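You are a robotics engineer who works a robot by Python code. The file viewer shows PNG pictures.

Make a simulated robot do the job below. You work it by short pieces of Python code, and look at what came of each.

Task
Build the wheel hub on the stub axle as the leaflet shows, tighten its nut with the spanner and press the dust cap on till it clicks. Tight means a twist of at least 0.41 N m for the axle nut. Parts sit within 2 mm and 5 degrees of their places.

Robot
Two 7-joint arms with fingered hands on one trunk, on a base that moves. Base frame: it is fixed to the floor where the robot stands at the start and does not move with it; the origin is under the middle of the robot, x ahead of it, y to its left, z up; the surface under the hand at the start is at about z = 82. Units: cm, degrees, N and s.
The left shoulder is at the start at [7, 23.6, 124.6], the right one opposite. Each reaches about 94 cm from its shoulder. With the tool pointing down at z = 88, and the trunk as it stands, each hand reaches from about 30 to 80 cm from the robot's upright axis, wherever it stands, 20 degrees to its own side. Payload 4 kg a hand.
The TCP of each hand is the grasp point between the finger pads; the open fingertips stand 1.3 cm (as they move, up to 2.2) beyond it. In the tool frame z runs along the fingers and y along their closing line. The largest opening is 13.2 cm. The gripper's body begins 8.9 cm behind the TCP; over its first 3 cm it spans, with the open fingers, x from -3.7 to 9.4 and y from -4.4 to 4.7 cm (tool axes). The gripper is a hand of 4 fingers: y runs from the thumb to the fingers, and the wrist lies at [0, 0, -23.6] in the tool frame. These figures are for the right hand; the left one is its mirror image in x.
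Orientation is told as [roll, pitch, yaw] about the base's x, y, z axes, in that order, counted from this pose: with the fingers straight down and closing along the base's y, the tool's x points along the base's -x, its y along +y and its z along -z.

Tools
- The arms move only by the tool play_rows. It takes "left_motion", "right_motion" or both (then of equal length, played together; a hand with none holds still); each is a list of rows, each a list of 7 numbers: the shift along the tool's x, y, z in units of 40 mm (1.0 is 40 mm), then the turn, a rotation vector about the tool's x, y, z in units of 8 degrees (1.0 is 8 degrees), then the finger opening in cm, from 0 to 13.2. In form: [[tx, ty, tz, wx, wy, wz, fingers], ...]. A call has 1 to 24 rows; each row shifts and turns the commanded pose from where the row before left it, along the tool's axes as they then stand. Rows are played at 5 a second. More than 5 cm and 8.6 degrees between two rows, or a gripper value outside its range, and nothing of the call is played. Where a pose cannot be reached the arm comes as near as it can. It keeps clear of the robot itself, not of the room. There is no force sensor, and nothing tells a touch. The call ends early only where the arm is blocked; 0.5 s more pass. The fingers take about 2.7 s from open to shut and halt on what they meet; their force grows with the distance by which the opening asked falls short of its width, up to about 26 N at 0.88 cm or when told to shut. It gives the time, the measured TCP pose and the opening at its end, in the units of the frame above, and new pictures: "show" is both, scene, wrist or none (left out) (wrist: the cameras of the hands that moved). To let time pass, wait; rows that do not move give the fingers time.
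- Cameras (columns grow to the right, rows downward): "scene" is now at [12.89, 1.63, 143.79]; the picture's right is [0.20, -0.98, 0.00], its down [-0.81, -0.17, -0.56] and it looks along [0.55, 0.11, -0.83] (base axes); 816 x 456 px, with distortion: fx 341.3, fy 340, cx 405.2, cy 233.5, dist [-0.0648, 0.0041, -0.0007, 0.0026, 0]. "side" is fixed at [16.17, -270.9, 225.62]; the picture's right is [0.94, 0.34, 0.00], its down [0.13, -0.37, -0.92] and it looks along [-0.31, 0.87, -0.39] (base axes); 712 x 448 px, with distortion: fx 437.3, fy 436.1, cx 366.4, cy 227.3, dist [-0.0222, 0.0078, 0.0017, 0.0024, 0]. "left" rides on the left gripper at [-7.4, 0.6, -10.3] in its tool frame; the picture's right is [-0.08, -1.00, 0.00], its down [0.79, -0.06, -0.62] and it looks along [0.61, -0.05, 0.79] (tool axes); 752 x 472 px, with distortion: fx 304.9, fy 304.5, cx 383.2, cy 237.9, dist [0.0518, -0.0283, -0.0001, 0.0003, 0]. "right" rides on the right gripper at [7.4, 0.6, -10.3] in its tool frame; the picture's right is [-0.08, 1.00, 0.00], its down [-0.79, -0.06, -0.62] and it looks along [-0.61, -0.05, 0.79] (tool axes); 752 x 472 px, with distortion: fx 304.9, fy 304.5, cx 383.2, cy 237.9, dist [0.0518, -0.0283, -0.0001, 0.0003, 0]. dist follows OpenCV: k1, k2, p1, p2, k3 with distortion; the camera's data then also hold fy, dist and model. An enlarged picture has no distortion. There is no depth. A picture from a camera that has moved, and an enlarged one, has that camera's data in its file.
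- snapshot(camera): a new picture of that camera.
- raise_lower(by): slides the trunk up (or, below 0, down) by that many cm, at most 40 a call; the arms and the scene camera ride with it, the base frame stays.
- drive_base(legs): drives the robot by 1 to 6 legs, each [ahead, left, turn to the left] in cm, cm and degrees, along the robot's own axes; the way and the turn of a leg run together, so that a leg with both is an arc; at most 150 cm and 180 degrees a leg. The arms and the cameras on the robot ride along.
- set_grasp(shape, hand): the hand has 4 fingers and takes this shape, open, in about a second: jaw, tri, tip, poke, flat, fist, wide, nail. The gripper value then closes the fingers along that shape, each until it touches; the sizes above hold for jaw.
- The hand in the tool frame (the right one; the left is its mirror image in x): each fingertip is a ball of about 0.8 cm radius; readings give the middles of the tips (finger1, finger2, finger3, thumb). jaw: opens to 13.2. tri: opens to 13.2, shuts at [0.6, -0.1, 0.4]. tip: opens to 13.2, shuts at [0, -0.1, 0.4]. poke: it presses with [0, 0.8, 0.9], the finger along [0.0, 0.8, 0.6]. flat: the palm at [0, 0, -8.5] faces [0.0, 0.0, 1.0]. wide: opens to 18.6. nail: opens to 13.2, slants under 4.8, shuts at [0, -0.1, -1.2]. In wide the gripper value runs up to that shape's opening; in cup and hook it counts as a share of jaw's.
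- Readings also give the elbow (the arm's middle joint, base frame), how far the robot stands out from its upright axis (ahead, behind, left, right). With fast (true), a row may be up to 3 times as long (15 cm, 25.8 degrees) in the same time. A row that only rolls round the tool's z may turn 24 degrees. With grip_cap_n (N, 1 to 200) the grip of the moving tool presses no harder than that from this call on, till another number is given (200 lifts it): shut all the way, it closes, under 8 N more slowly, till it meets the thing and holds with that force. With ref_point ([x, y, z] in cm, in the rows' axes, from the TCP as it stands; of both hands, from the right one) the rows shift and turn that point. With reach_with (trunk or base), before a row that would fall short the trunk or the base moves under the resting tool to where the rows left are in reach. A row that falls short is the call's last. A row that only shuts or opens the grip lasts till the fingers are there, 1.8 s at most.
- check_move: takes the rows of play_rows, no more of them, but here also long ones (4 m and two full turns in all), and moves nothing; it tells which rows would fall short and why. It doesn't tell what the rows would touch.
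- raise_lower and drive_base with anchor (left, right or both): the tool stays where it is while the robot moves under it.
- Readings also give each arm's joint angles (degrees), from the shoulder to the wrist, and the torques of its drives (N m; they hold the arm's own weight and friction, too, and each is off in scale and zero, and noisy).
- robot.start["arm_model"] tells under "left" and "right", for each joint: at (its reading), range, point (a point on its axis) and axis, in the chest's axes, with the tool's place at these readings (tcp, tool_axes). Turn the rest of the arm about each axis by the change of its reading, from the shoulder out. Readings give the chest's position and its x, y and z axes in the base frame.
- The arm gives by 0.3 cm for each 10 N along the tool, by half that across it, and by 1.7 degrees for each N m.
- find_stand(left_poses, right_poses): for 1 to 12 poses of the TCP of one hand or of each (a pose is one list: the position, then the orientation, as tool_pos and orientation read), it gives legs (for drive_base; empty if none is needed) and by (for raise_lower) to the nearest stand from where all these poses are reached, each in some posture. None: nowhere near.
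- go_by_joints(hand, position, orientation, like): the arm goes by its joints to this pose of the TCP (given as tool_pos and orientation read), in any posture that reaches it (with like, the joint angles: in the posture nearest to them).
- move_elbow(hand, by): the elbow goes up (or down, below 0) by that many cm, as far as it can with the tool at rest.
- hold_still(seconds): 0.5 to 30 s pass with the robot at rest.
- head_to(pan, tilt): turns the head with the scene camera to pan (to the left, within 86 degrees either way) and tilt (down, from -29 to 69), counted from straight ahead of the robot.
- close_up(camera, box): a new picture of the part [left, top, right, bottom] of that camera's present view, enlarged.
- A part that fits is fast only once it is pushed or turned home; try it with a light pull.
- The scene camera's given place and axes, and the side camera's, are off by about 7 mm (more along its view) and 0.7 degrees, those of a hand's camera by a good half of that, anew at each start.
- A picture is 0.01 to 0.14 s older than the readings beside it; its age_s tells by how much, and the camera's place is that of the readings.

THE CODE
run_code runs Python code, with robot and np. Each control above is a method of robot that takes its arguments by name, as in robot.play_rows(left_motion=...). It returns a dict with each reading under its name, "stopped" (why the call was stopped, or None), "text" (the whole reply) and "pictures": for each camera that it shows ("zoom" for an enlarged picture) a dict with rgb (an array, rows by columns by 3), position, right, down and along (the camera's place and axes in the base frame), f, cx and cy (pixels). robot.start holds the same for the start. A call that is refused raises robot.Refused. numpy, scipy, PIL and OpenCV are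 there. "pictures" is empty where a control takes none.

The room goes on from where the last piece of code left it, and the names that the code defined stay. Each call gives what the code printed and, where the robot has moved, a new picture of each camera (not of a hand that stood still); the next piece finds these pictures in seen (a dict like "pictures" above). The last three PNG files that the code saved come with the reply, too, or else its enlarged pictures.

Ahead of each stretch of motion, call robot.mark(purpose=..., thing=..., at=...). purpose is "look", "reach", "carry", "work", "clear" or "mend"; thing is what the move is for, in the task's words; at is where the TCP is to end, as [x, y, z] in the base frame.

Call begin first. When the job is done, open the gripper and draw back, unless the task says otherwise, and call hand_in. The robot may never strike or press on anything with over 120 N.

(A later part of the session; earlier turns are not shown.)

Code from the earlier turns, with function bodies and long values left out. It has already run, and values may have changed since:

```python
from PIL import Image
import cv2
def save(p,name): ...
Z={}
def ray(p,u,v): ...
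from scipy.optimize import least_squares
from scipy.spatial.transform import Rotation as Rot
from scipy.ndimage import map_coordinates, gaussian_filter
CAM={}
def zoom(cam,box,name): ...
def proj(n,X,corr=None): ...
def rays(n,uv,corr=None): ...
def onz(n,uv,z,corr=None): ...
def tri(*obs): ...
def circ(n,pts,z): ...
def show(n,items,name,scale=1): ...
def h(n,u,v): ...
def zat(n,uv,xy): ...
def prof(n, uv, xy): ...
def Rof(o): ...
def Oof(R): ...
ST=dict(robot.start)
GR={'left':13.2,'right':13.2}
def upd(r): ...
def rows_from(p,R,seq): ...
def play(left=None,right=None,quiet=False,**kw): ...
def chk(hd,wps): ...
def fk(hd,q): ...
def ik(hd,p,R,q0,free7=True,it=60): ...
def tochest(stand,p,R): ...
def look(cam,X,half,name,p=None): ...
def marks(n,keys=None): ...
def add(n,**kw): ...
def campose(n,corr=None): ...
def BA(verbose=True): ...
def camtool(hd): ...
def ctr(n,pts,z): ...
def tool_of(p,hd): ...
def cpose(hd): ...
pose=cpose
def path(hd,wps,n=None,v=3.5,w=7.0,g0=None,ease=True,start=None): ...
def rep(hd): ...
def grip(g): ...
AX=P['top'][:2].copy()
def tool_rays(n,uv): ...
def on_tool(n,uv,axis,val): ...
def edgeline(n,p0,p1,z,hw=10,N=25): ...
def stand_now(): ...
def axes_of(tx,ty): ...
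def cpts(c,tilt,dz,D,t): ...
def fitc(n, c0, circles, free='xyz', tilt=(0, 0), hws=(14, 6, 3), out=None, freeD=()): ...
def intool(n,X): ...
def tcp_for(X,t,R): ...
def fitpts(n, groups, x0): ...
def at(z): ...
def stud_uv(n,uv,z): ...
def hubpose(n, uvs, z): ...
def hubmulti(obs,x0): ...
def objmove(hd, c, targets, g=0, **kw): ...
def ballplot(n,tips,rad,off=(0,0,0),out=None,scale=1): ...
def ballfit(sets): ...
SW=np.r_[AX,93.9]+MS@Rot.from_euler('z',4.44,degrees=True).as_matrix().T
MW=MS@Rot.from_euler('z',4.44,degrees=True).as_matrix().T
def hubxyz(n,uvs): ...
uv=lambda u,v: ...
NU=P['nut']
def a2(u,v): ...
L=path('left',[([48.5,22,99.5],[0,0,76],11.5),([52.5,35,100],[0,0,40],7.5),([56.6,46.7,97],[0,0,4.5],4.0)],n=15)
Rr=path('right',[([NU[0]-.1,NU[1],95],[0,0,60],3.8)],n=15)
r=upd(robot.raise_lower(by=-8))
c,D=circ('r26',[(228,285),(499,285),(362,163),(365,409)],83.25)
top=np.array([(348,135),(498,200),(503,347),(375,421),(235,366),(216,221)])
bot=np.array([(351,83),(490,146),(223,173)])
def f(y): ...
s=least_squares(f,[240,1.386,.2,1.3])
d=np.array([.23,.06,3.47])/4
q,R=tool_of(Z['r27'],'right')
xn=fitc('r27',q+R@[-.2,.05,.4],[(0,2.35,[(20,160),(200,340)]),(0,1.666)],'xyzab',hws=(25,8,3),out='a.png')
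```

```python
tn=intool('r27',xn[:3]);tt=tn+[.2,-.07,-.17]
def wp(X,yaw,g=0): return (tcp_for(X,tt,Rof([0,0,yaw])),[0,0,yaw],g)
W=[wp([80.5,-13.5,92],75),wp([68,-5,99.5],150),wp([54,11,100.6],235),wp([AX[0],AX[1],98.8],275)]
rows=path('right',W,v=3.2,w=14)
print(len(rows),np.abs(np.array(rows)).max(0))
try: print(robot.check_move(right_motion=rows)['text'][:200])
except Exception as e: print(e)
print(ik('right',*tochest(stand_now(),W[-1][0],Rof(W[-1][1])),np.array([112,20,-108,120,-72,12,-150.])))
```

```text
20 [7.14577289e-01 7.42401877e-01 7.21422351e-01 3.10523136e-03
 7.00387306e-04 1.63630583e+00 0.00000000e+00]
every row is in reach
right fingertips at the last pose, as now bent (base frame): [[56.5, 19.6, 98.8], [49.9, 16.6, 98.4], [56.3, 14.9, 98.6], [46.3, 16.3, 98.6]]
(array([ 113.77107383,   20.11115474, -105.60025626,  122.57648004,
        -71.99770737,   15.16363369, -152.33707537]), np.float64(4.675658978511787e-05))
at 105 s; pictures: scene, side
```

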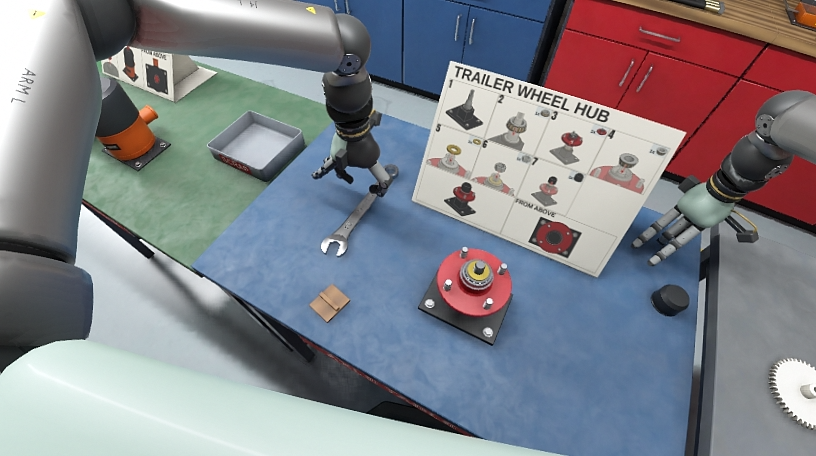

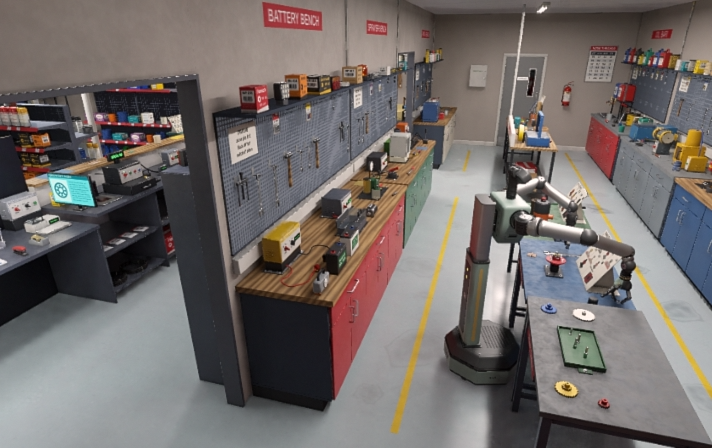

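```python
W=[wp([80.5,-13.5,92],75),wp([68,-5,99.8],150),wp([53,12,101],240),wp([AX[0],AX[1],99.0],280)]
play(right=path('right',W,v=3.2,w=14),fast=True)
def nutfit(n,t0,out=None):
    q,R=tool_of(Z[n],'right')
    x=fitc(n,q+R@t0,[(0,2.35,[(20,160),(200,340)]),(0,1.666)],'xyzab',hws=(20,8,3),out=out);print('   nut in tool',intool(n,x[:3]));return x
zoom('right',[335,155,435,245],'r28');xn=nutfit('r28',tn)
zoom('right',[250,30,520,280],'r29');print(proj('r29',SW).round())
```

```text
t 109.5 chest [9.37, 7.65, 124.6] rows 20
right cam-pose [48.15 16.58 99.21] [-8.000e-02 -2.000e-02 -7.969e+01] | read [48.01, 16.63, 99.18] [-0.1, 0.1, -79.6] gap 2.01 
  tips [[2.3, 8.74, 0.03], [0.11, 1.83, 0.48], [-2.31, 7.99, 0.3], [0.02, -1.88, 0.35]] 
  q [123.0, 18.4, -113.9, 124.8, -61.9, 18.5, -155.0] tq [13.98, 0.91, 6.97, -4.14, 0.26, -0.02, -0.2]
r28 c [48.22  16.519 98.85 ] tilt [-0.5  1.6] D [2.35  1.666] med 0.27 N 152
   nut in tool [-0.073  0.059  0.364]
[[526. 123.]
 [486. 352.]
 [248. 115.]
 [271. 347.]]
at 110 s; pictures: scene, right, side, r28.png, r29.png
```

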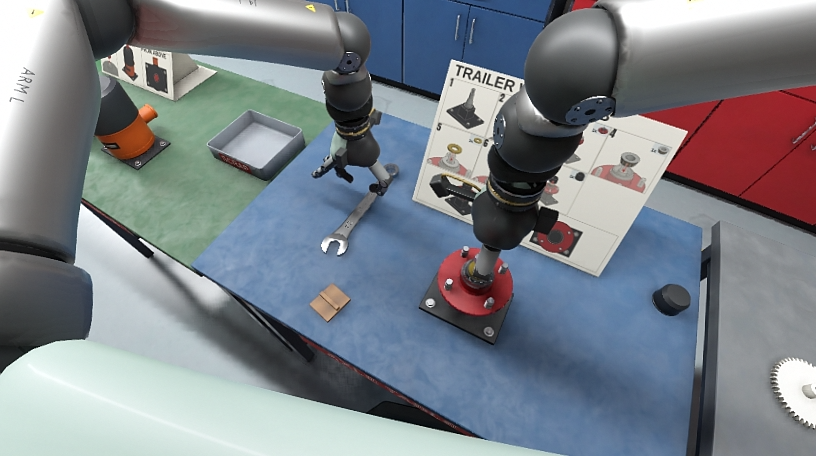

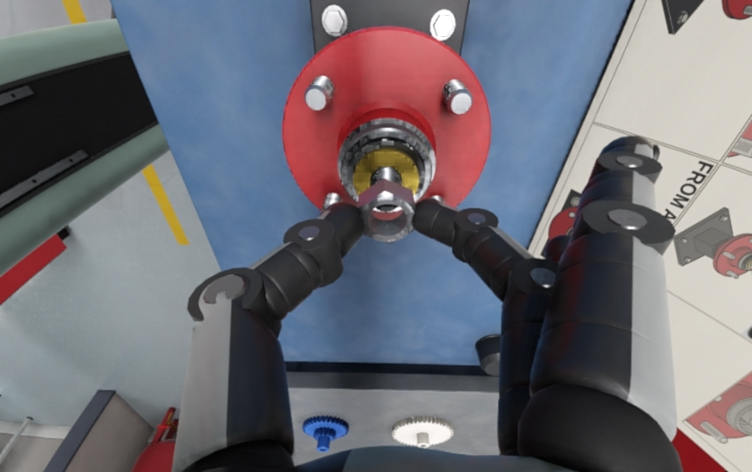

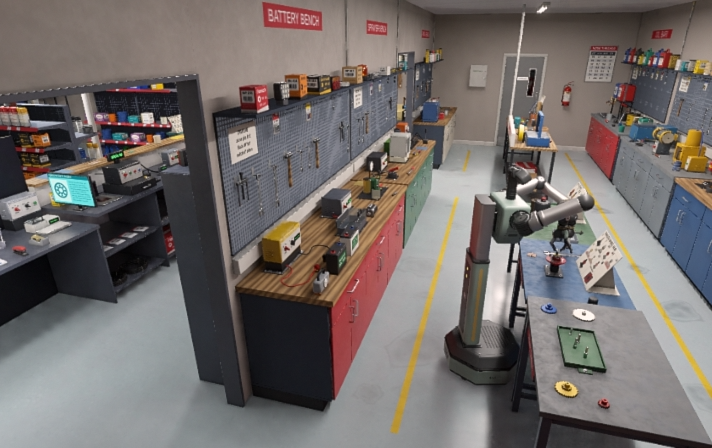

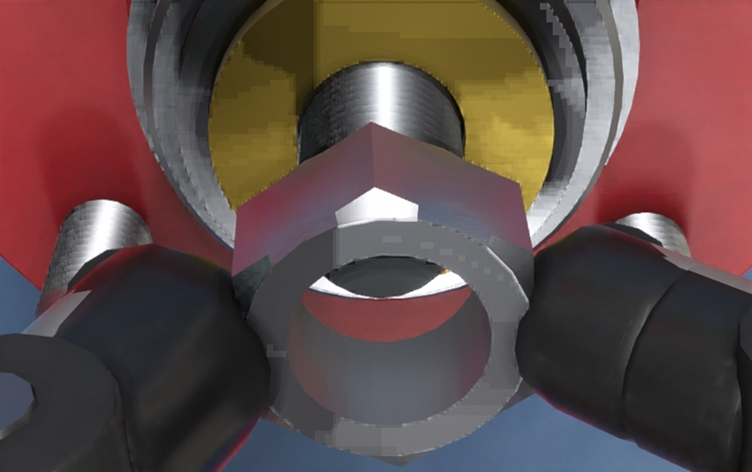

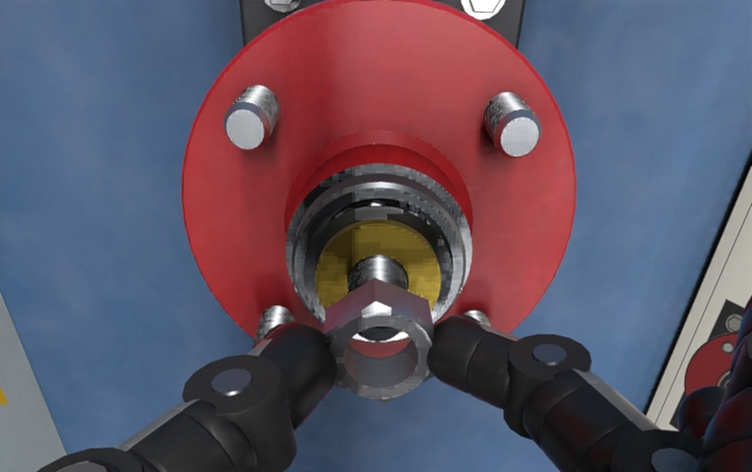

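```python
def axle_from(n,idx,uvs):
    U=[stud_uv(n,u,93.9)[0] for u in uvs]
    s=least_squares(lambda y:(proj(n,y+MW[list(idx)])-U).ravel(),np.r_[AX,93.9]);a=s.x+[0,0,3.21];print(n,'axle tip',a.round(3),'res',s.fun.round(1),'in tool',intool(n,a));return a
a=axle_from('r29',(0,2),[(519,136),(245,129)])
xw=fitc('r28',a-[0,0,1.83],[(0,3.4,[(-20,60),(120,200)])],'xy',hws=(8,3))
xa=fitc('r28',a,[(0,1.333,[(235,305)])],'xy',hws=(6,3),out='a.png')
nb=xn[:3]+axes_of(*xn[3:5])@[0,0,-1.2];print('nut bottom',nb.round(3),'offset',(a-nb).round(3))
```

```text
r29 axle tip [48.191 16.495 97.099] res [ 0.  -0.1 -0.   0.1] in tool [-0.09   0.028  2.115]
r28 c [48.162 16.556 95.269] tilt [0. 0.] D [3.4] med 0.87 N 36
r28 c [48.164 16.469 97.099] tilt [0. 0.] D [1.333] med 0.23 N 15
nut bottom [48.187 16.508 97.65 ] offset [ 0.004 -0.013 -0.552]
at 110 s; pictures: a.png
```

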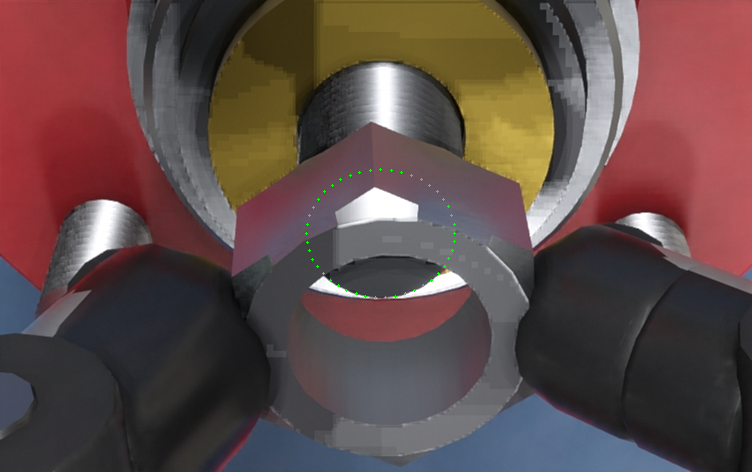

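```python
p,R=pose('right');tn=intool('r28',xn[:3])
play(right=rows_from(p,R,[(p+[-.01,-.02,-k],R,0) for k in (.3,.55,.75,.95)]))
def nutstate(tag,idx=None,out=None):
    n1,n2='r_n'+tag,'r_h'+tag
    zoom('right',[335,155,435,250],n1);xn=nutfit(n1,tn,out)
    zoom('right',[240,10,540,290],n2);q,R=tool_of(Z[n2],'right');g=np.r_[xn[:2],93.9];U=proj(n2,g+MW)
    idx=idx or list(np.argsort(U[:,1])[:2]);a=axle_from(n2,idx,[U[i] for i in idx])
    print('   nut top above tip %.3f'%(xn[2]-a[2]),'offset',(a[:2]-xn[:2]).round(3));return xn,a
xn,a=nutstate('a')
```

```text
t 110.9 chest [9.36, 7.67, 124.6] rows 4
right cam-pose [48.21 16.58 98.28] [ -0.19  -0.1  -79.71] | read [48.19, 16.44, 98.4] [-0.2, 0.1, -79.6] gap 2.01 
  tips [[2.3, 8.74, 0.03], [0.11, 1.83, 0.48], [-2.31, 7.99, 0.3], [0.02, -1.88, 0.35]] 
  q [122.0, 18.3, -114.6, 124.8, -61.6, 17.3, -155.3] tq [15.11, 1.06, 6.23, -3.81, -0.25, 0.01, -0.23]
r_na c [48.269 16.531 97.945] tilt [2.8 2.5] D [2.35  1.666] med 0.22 N 153
   nut in tool [-0.062  0.048  0.34 ]
r_ha axle tip [48.184 16.576 97.02 ] res [-0.   0.1  0.  -0.1] in tool [-1.000e-03 -2.500e-02  1.264e+00]
   nut top above tip 0.924 offset [-0.085  0.045]
at 111 s; pictures: scene, right, side, r_na.png, r_ha.png
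```

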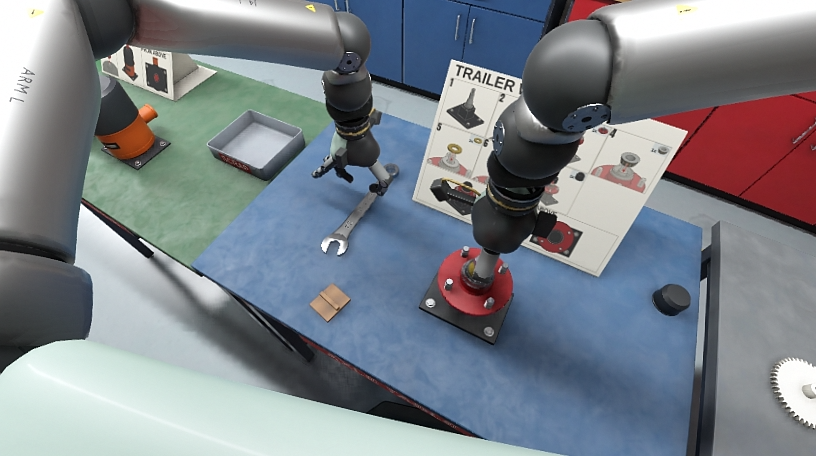

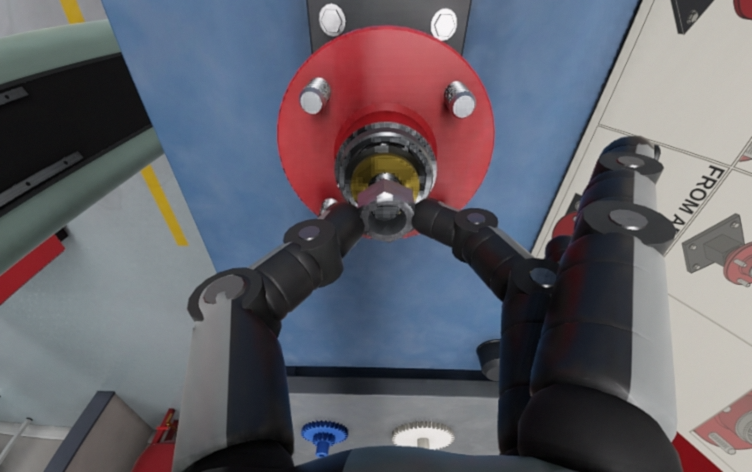

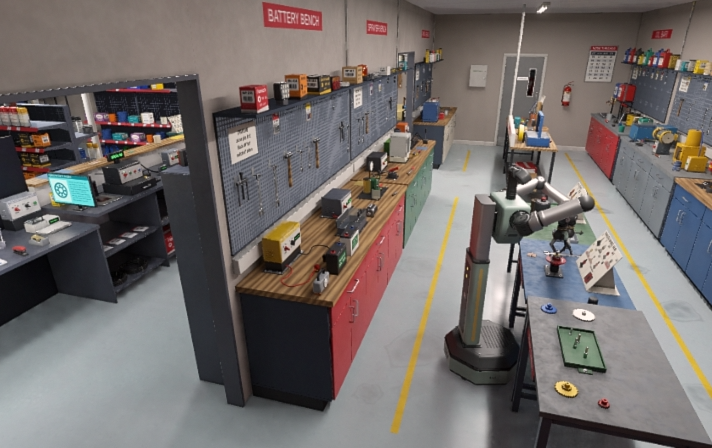

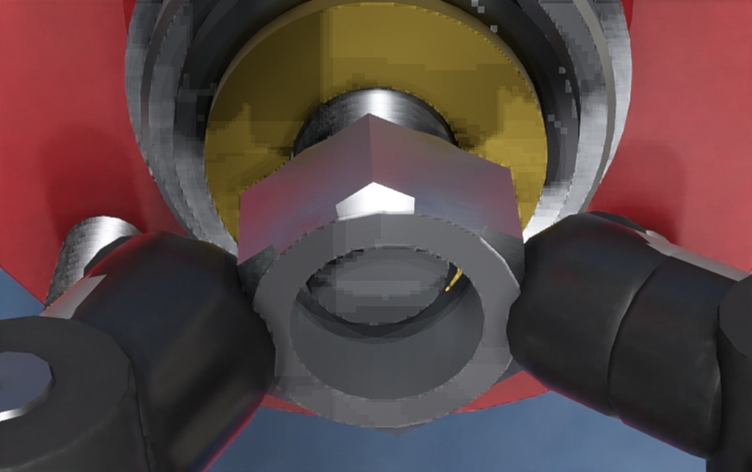

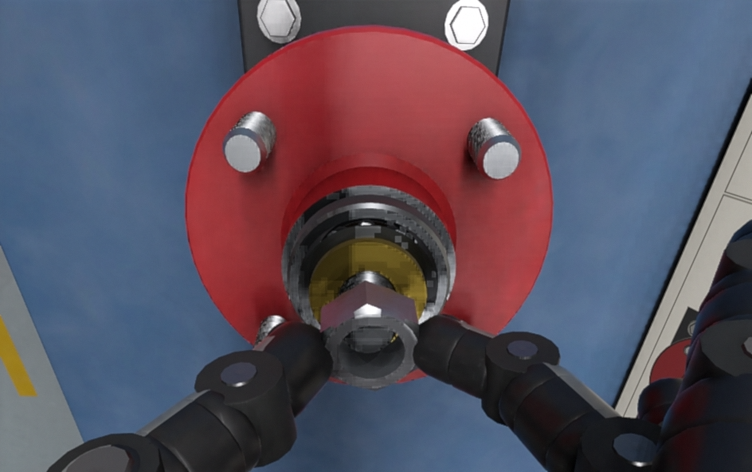

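```python
def screw_rows(hd,ctool,steps,g=0,shift=(0,0),tilt=(0,0)):
    # steps: cumulative (clockwise degrees, descent); turns about the vertical through tool point ctool
    p,R=pose(hd);c=p+R@np.array(ctool);seq=[];T=axes_of(*tilt)
    for ang,dz in steps:
        Q=Rot.from_euler('z',-ang,degrees=True).as_matrix()@T@R
        seq.append((c+[shift[0],shift[1],-dz]-Q@np.array(ctool),Q,g))
    return rows_from(p,R,seq)
ct=np.array([.08,0,.6])
robot.mark(purpose='work',thing='axle nut (start it on the thread)',at=[48.15,16.7,98.0])
play(right=screw_rows('right',ct,[(0,.03),(6,.08),(14,.12),(22,.16),(30,.19),(38,.22),(46,.24),(54,.25),(60,.25)],shift=(-.07,.05)))
xn,a=nutstate('b')
```

```text
t 113.2 chest [9.54, 7.64, 124.57] rows 9
right cam-pose [48.02 16.6  97.91] [-1.2000e-01  1.0000e-02 -1.3984e+02] | read [48.06, 16.6, 97.99] [-0.2, 0.0, -139.7] gap 2.01 
  tips [[2.21, 8.89, -0.05], [0.0, 1.74, 0.51], [-2.3, 7.76, 0.34], [0.0, -2.05, 0.43]] 
  q [117.6, 19.5, -110.4, 124.6, -66.5, 15.2, -95.7] tq [15.38, 0.67, 6.77, -3.42, -0.31, 0.13, -0.22]
r_nb c [47.949 16.571 97.533] tilt [ 0.3 -0.3] D [2.35  1.666] med 0.23 N 155
   nut in tool [-0.077 -0.024  0.378]
r_hb axle tip [47.946 16.654 97.025] res [-0.2  0.2  0.2 -0.3] in tool [-0.026 -0.088  0.885]
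   nut top above tip 0.508 offset [-0.003  0.083]
at 113 s; pictures: scene, right, side, r_nb.png, r_hb.png
```

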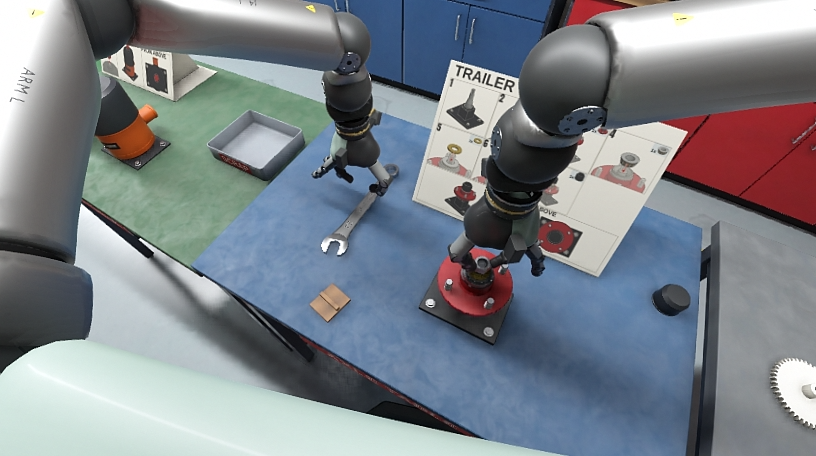

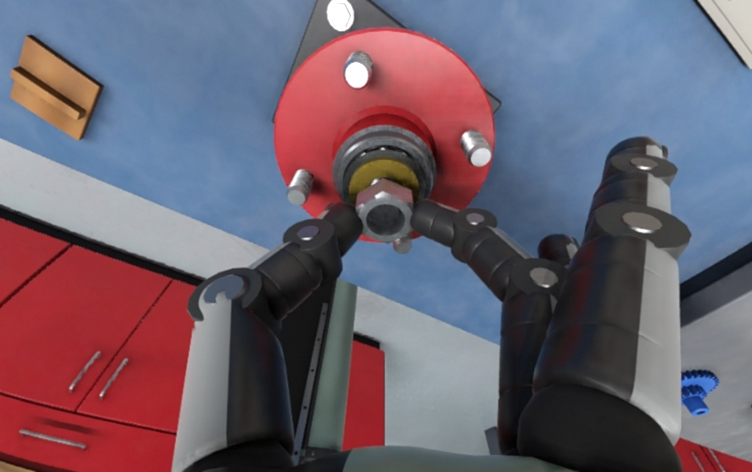

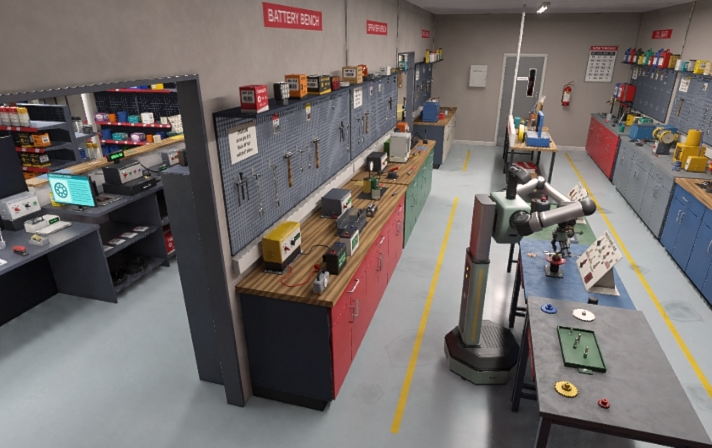

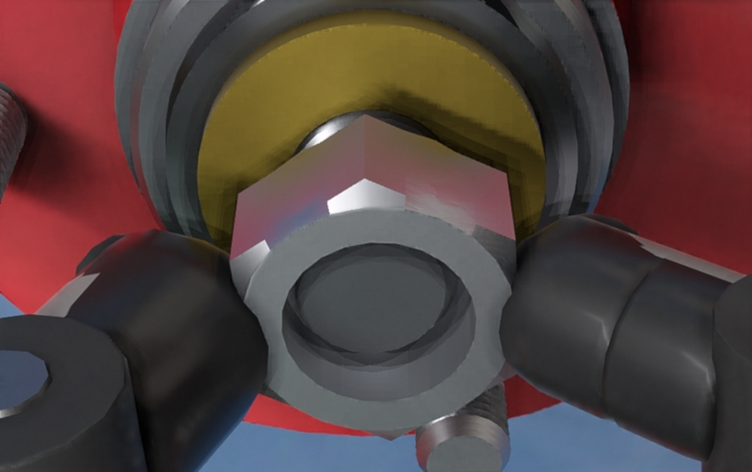

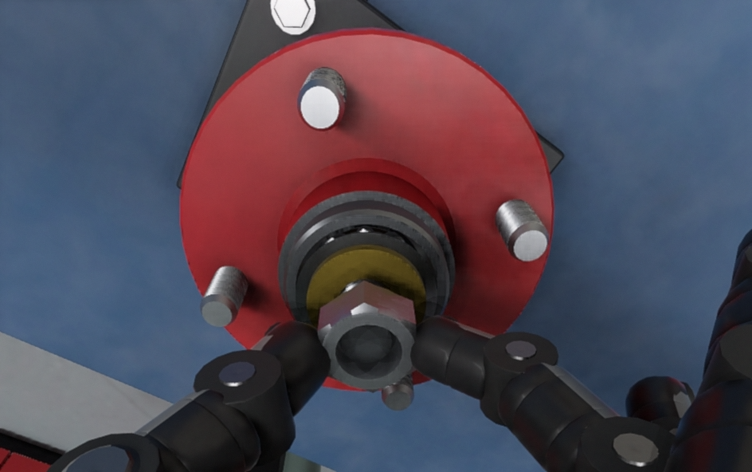

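```python
robot.mark(purpose='work',thing='axle nut (run it down by hand)',at=[48.1,16.7,97.4])
play(right=screw_rows('right',ct,[(8,.08),(16,.16),(24,.24),(32,.31),(40,.37),(48,.42),(54,.45),(60,.45)],shift=(0,.04)))
xn,a=nutstate('c')
```

```text
t 115.2 chest [9.5, 7.72, 124.45] rows 8
right cam-pose [47.97 16.82 97.49] [ -0.29  -0.27 160.12] | read [47.97, 16.77, 97.55] [-0.2, -0.1, 160.1] gap 1.98 
  tips [[2.21, 8.89, -0.05], [0.0, 1.74, 0.51], [-2.3, 7.76, 0.34], [0.0, -2.05, 0.43]] 
  q [113.9, 20.3, -107.0, 124.1, -70.3, 13.5, -36.4] tq [14.84, 0.53, 6.36, -3.84, -1.34, -0.02, -0.18]
r_nc c [47.832 16.925 97.089] tilt [0.2 0.1] D [2.35  1.666] med 0.23 N 155
   nut in tool [-0.162 -0.053  0.399]
r_hc axle tip [47.841 16.947 97.005] res [-0.2 -0.3  0.2  0.3] in tool [-0.16  -0.077  0.484]
   nut top above tip 0.085 offset [0.009 0.022]
at 115 s; pictures: scene, right, side, r_nc.png, r_hc.png
```

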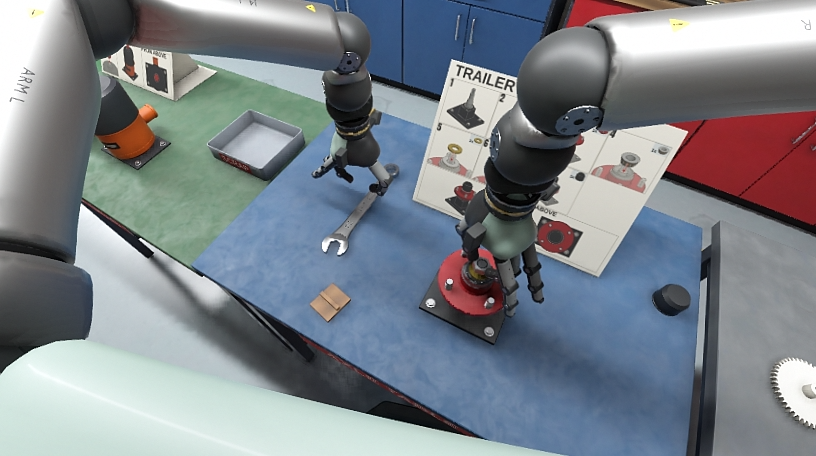

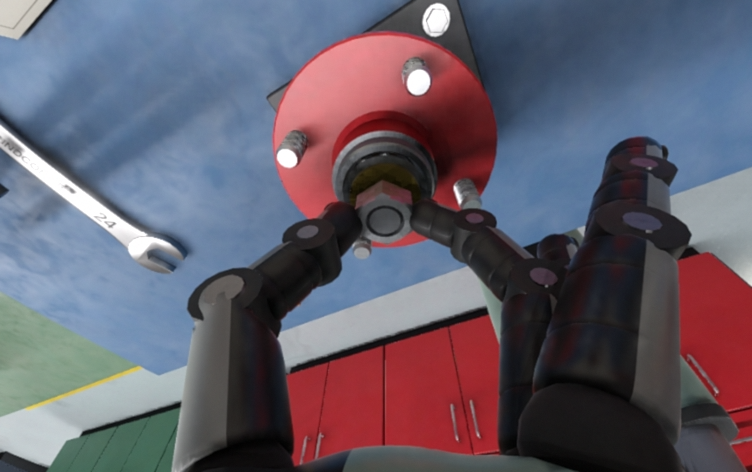

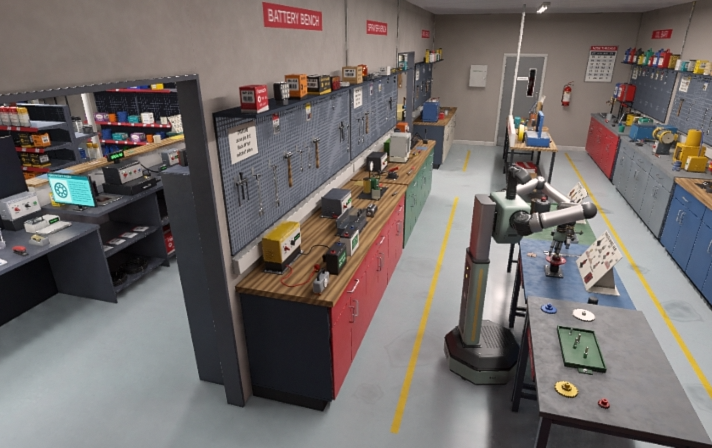

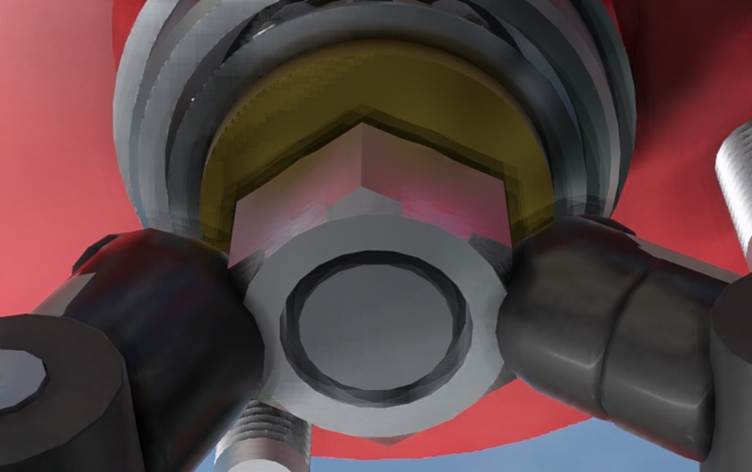

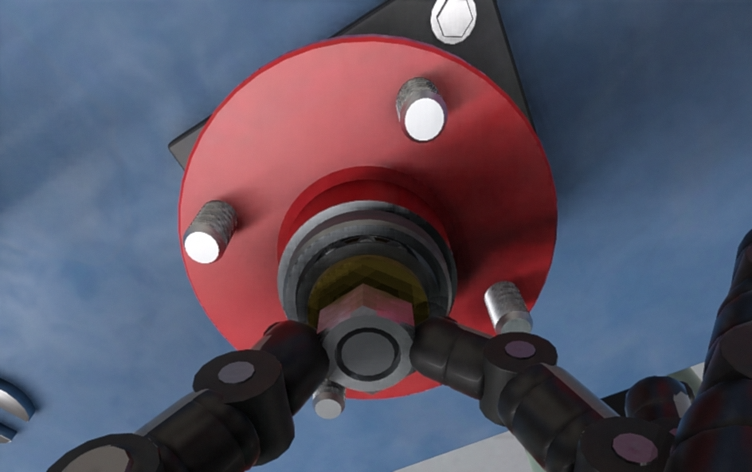

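```python
def jac(hd,q=None):
    q=np.array(q if q is not None else ST[hd+'_joint angles'],float);a,A,ax,pt=fk(hd,q);C=np.array(ST['chest axes']).T
    return C@(np.cross(ax,a-pt).T/100),C@ax.T
Jv,Jw=jac('right');print(Jv.round(2))
p,R=pose('right');sh=R@[-.06,-.18,0];print(sh)
ct=np.array([.03,0,.6])
play(right=screw_rows('right',ct,[(8,.08),(16,.16),(24,.24),(32,.31),(40,.36),(48,.40),(54,.42),(60,.42)],shift=sh[:2]))
xn,a=nutstate('d')
```

```text
[[ 0.25  0.22 -0.1  -0.3  -0.17 -0.2  -0.  ]
 [ 0.1  -0.12  0.34 -0.23  0.26 -0.13  0.  ]
 [ 0.32  0.07  0.27 -0.08  0.   -0.    0.  ]]
[0.00479465 0.1896724  0.00118017]
t 117.2 chest [9.38, 7.62, 124.68] rows 8
right cam-pose [48.   16.73 97.35] [-5.500e-01 -2.000e-02  9.997e+01] | read [48.0, 16.84, 97.27] [-0.5, 0.1, 100.1] gap 2.08 
  tips [[2.21, 8.89, -0.05], [-0.09, 1.78, 0.42], [-2.3, 7.76, 0.34], [0.04, -1.89, 0.44]] 
  q [113.1, 19.7, -106.5, 123.7, -71.2, 12.8, 23.8] tq [13.02, -0.91, 6.87, -3.68, 0.09, 0.01, -0.18]
r_nd c [47.926 16.955 96.897] tilt [-6.7 -0.3] D [2.35  1.666] med 0.96 N 114
   nut in tool [-0.236  0.035  0.452]
r_hd axle tip [47.956 16.914 97.052] res [-0.   0.6  0.  -0.6] in tool [-0.19   0.011  0.297]
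   nut top above tip -0.155 offset [ 0.03  -0.041]
at 117 s; pictures: scene, right, side, r_nd.png, r_hd.png
```

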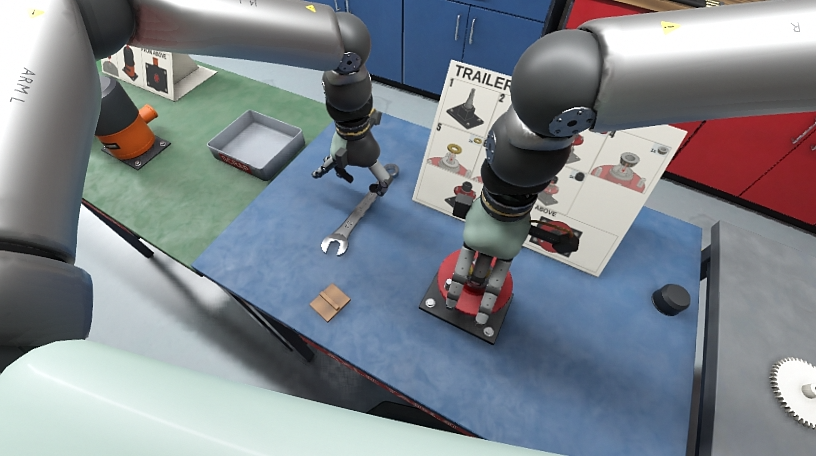

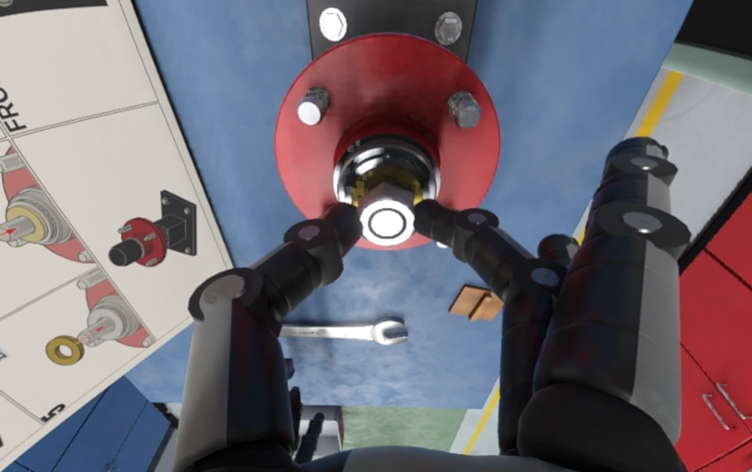

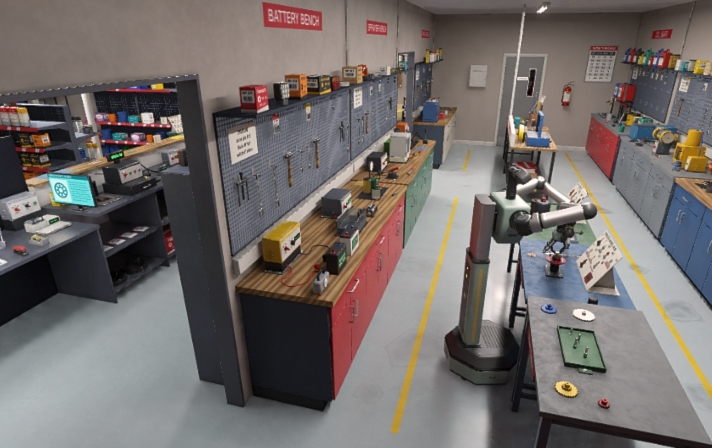

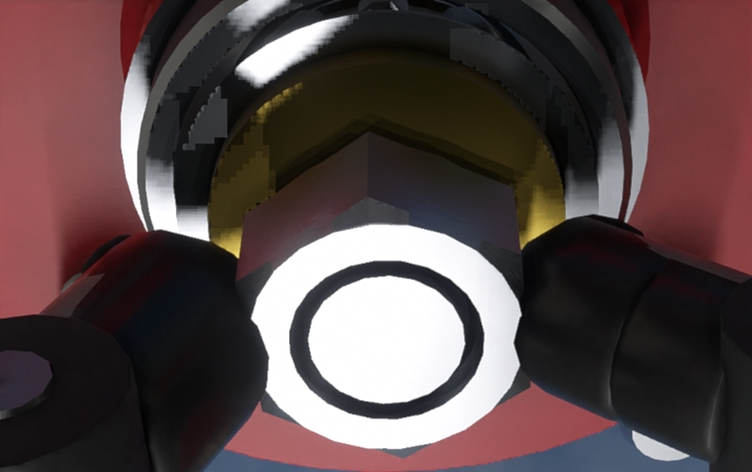

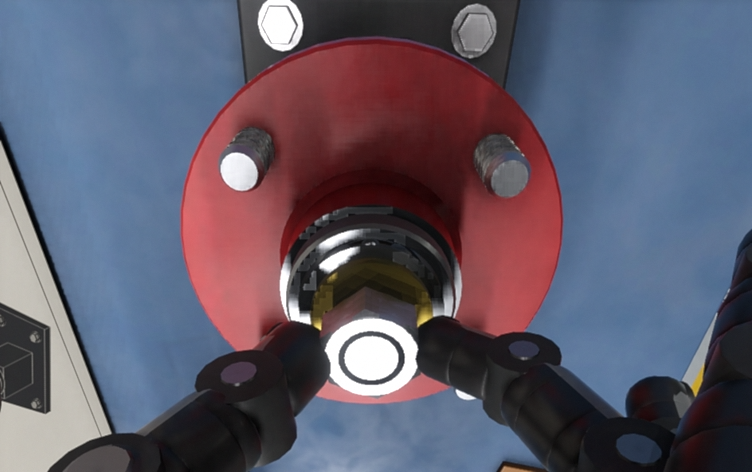

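```python
import io,contextlib
def nutz(n,tipt,dz0,out=None):
    q,R=tool_of(Z[n],'right');g=q+R@np.array(tipt)
    with contextlib.redirect_stdout(io.StringIO()):
        xa=fitc(n,g,[(0,1.333)],'xyz',hws=(5,3,2))
        xn=fitc(n,xa[:3]+[0,0,dz0],[(0,2.35,[(25,155),(205,335)])],'xyz',hws=(8,4,2),out=out)
    # nut on the axle's axis: use the ray through its centre
    o,_=campose(n);d=xn[:3]-o;t=((xa[:2]-o[:2])@d[:2])/(d[:2]@d[:2]);zz=(o+t*d)[2]
    print(n,'nut top above tip %.3f (by size %.3f)'%(zz-xa[2],xn[2]-xa[2]),'tip in tool',intool(n,xa[:3]));return zz-xa[2],intool(n,xa[:3])
nutz('r_nc',[-.16,-.06,.48],.085);h0,tp=nutz('r_nd',[-.19,.01,.3],-.02)
rows=[[0,0,0,0,0,k/8,0] for k in (10,20,22,22,22,22,14,6)]
play(right=rows)
zoom('right',[335,155,435,250],'r_ne');h1,tp=nutz('r_ne',tp-[0,0,.06],h0-.08,'a.png')
```

```text
r_nc nut top above tip 0.045 (by size 0.054) tip in tool [-0.158 -0.054  0.439]
r_nd nut top above tip 0.017 (by size 0.004) tip in tool [-0.133  0.038  0.208]
t 119.3 chest [9.45, 7.59, 124.45] rows 8
right cam-pose [48.16 16.85 97.23] [  0.52  -0.32 -37.76] | read [48.08, 16.82, 97.16] [0.5, -0.1, -37.8] gap 2.13 
  tips [[2.21, 8.89, -0.05], [-0.02, 1.75, 0.43], [-2.3, 7.76, 0.34], [0.04, -2.05, 0.43]] 
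  q [114.3, 19.6, -108.0, 124.0, -69.5, 13.0, 161.8] tq [13.2, -1.45, 7.14, -3.95, 0.77, -0.31, -0.13]
r_ne nut top above tip -0.022 (by size 0.309) tip in tool [ 0.097  0.007 -0.204]
at 119 s; pictures: scene, right, side, r_ne.png, a.png
```

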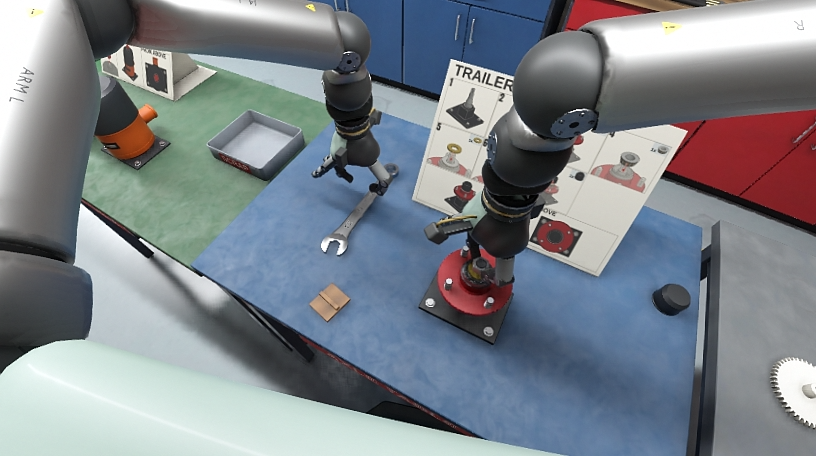

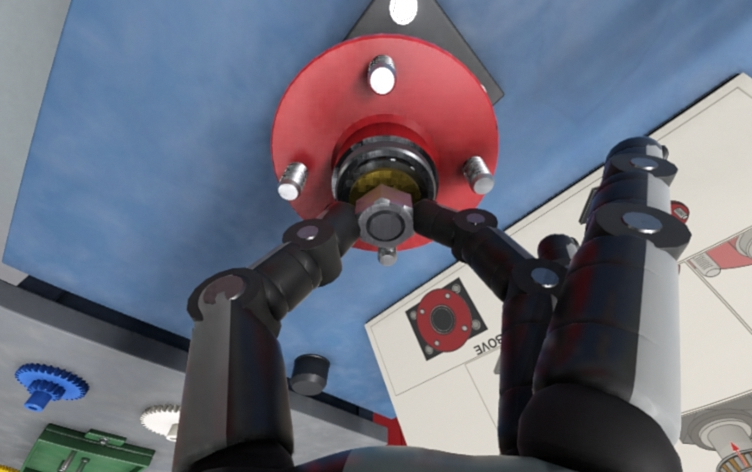

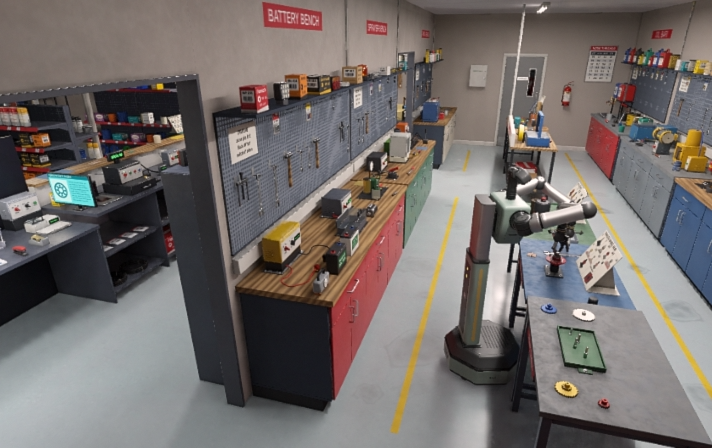

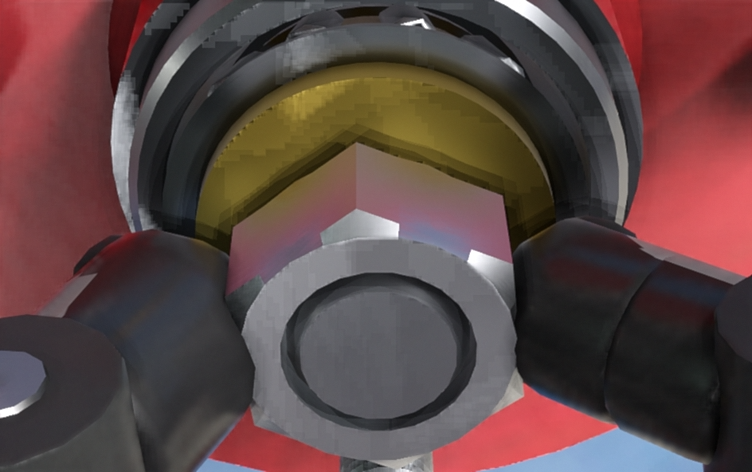

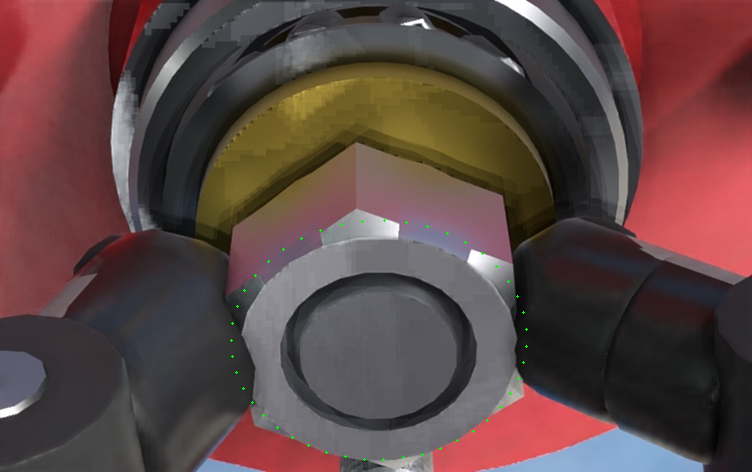

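```python
def nutz2(n,tip,outer,out=None):
    # tip: l,r,t,b extremes; outer: t,b
    l,r,t,b=tip;q,R=tool_of(Z[n],CAM[n])
    pts=[(l,(t+b)/2),(r,(t+b)/2),((l+r)/2,t),((l+r)/2,b)]
    z=97.0
    for _ in range(4):
        c,D=circ(n,pts,z);o,_r=campose(n);z=o[2]-(o[2]-z)*1.333/D
    with contextlib.redirect_stdout(io.StringIO()):
        xa=fitc(n,[*c,z],[(0,1.333)],'xyz',hws=(3,2))
        best=None
        for dz in np.arange(-1,.3,.01):
            uv=proj(n,cpts(xa[:3],(0,0),dz,2.35,np.linspace(0,6.283,90)));e=abs(uv[:,1].min()-outer)
            if best is None or e<best[0]: best=(e,dz)
        xn=fitc(n,xa[:3]+[0,0,best[1]],[(0,2.35,[(25,155),(205,240),(300,335)]),(0,1.666,[(0,180)])],'xyzab',hws=(3,2),out=out)
    print(n,'coarse %.2f'%best[1],'nut-tip',(xn[:3]-xa[:3]).round(3),'tilt',xn[3:5].round(1),'tip in tool',intool(n,xa[:3]),'nut in tool',intool(n,xn[:3]));return xn,xa
nutz2('r_nc',(299,452,264,390),214);nutz2('r_nd',(309,464,276,403),224);nutz2('r_ne',(300,457,286,415),238,'a.png')
look('side',[48.3,16.85,96.5],2,'side32');
```

```text
r_nc coarse 0.03 nut-tip [ 0.005 -0.003  0.047] tilt [0.2 0. ] tip in tool [-0.165 -0.054  0.444] nut in tool [-0.16  -0.053  0.397]
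r_nd coarse 0.02 nut-tip [-0.004  0.038 -0.034] tilt [ 0.4 -0. ] tip in tool [-0.135  0.038  0.212] nut in tool [-0.173  0.036  0.245]
r_ne coarse 0.09 nut-tip [ 0.18  -0.167 -0.319] tilt [ 0.1 -0.3] tip in tool [ 0.056 -0.01  -0.223] nut in tool [-0.187 -0.035  0.097]
at 119 s; pictures: a.png, side32.png
```

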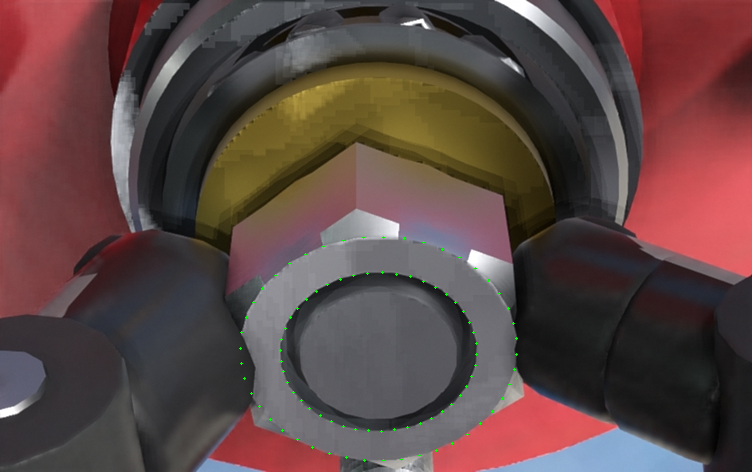

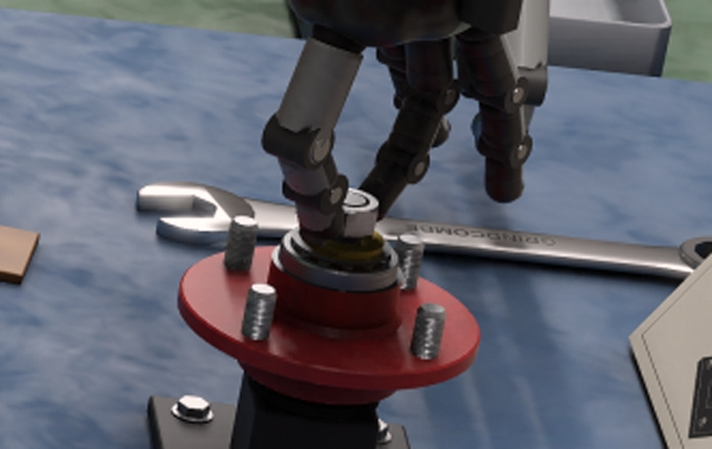

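```python
c,D=circ('l20',[(322,385),(478,340),(420,321),(380,407)],97.0);print(c,D)
xa=fitc('l20',[*c,97.0],[(0,1.333)],'xyz',hws=(8,4,2))
def unroll(n,a,r=.8):
    o,_=campose(n);a0=np.arctan2(o[1]-a[1],o[0]-a[0]);A=a0+np.radians(np.linspace(-80,80,640));zz=np.linspace(0,-2.8,800)
    AA,ZZ=np.meshgrid(A,zz);X=np.stack([a[0]+r*np.cos(AA),a[1]+r*np.sin(AA),a[2]+ZZ],-1);uv=proj(n,X)
    I=np.stack([map_coordinates(Z[n]['rgb'][...,k].astype(float),[uv[...,1],uv[...,0]],order=1) for k in range(3)],-1)
    return (255*(I/255)**.6).astype(np.uint8)
xb=fitc('l21',[48.365,17.121,96.985],[(0,1.333)],'xyz',hws=(3,2))
Image.fromarray(np.hstack([unroll('l20',xa[:3]),unroll('l21',xb[:3])])).save('a.png')
zoom('scene',[470,140,545,205],'s20')
```

```text
[48.52 16.89] 1.39
l20 c [48.423 17.113 97.102] tilt [0. 0.] D [1.333] med 0.23 N 89
l21 c [48.368 17.095 96.965] tilt [0. 0.] D [1.333] med 0.03 N 89
at 119 s; pictures: a.png, s20.png
```

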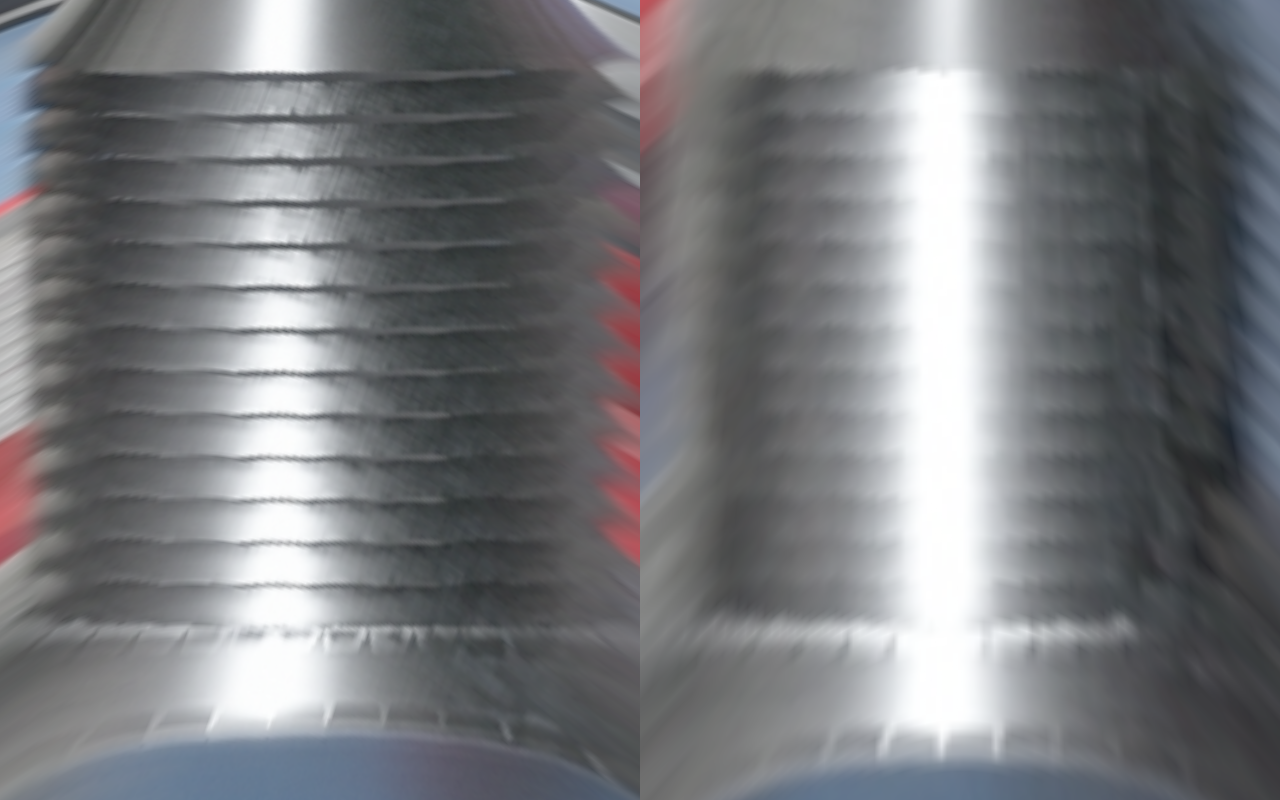

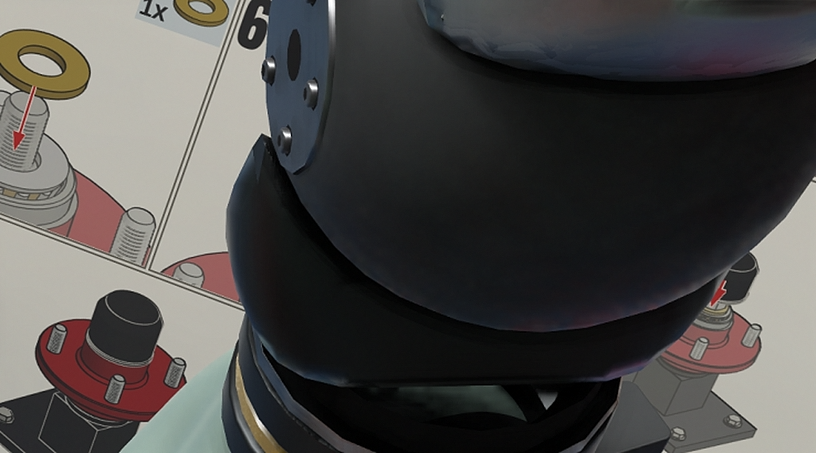

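```python
zoom('right',[357,195,417,255],'r_nf')
I=Z['r_nf']['rgb'].astype(float);J=np.clip((I-30)*2.2,0,255).astype(np.uint8)
Image.fromarray(cv2.resize(J,None,fx=1.6,fy=1.6,interpolation=cv2.INTER_CUBIC)).save('a.png')
for n in ['r_nc','r_nd','r_ne','r_nf']:
    g=gaussian_filter(Z[n]['rgb'].astype(float).mean(2),1);u={'r_nc':376,'r_nd':386,'r_ne':378,'r_nf':368}[n]
    col=g[:,u-4:u+5].mean(1);d=np.gradient(col)
    from scipy.signal import find_peaks
    pk,_=find_peaks(np.abs(d),height=.8);print(n,Z[n]['f'],[(int(k),round(d[k],1)) for k in pk if k>(200 if n!='r_nf' else 60)])
```

```text
r_nc 1516.0 [(215, np.float64(-2.4)), (250, np.float64(-24.4)), (264, np.float64(17.2)), (390, np.float64(-13.5)), (402, np.float64(12.5)), (407, np.float64(16.2)), (437, np.float64(-13.4)), (442, np.float64(4.5)), (459, np.float64(8.9))]
r_nd 1516.0 [(203, np.float64(6.1)), (224, np.float64(48.6)), (260, np.float64(-58.2)), (275, np.float64(56.3)), (403, np.float64(-63.6)), (418, np.float64(58.7)), (448, np.float64(-44.0)), (453, np.float64(3.5))]
r_ne 1516.0 [(216, np.float64(20.8)), (226, np.float64(-0.9)), (239, np.float64(-18.9)), (245, np.float64(-1.2)), (272, np.float64(-24.1)), (280, np.float64(2.2)), (286, np.float64(8.9)), (292, np.float64(4.4)), (333, np.float64(-0.9)), (418, np.float64(-12.5)), (430, np.float64(17.2)), (460, np.float64(11.3)), (464, np.float64(-26.0)), (467, np.float64(15.3))]
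r_nf 2394.9 [(64, np.float64(-15.3)), (117, np.float64(-16.1)), (131, np.float64(9.0)), (137, np.float64(3.2)), (149, np.float64(2.2)), (348, np.float64(-9.2)), (354, np.float64(-0.9)), (362, np.float64(8.0)), (367, np.float64(4.5)), (414, np.float64(8.6)), (422, np.float64(-23.3)), (425, np.float64(10.2)), (428, np.float64(-2.1)), (434, np.float64(-5.0)), (438, np.float64(4.9))]
at 119 s; pictures: r_nf.png, a.png
```

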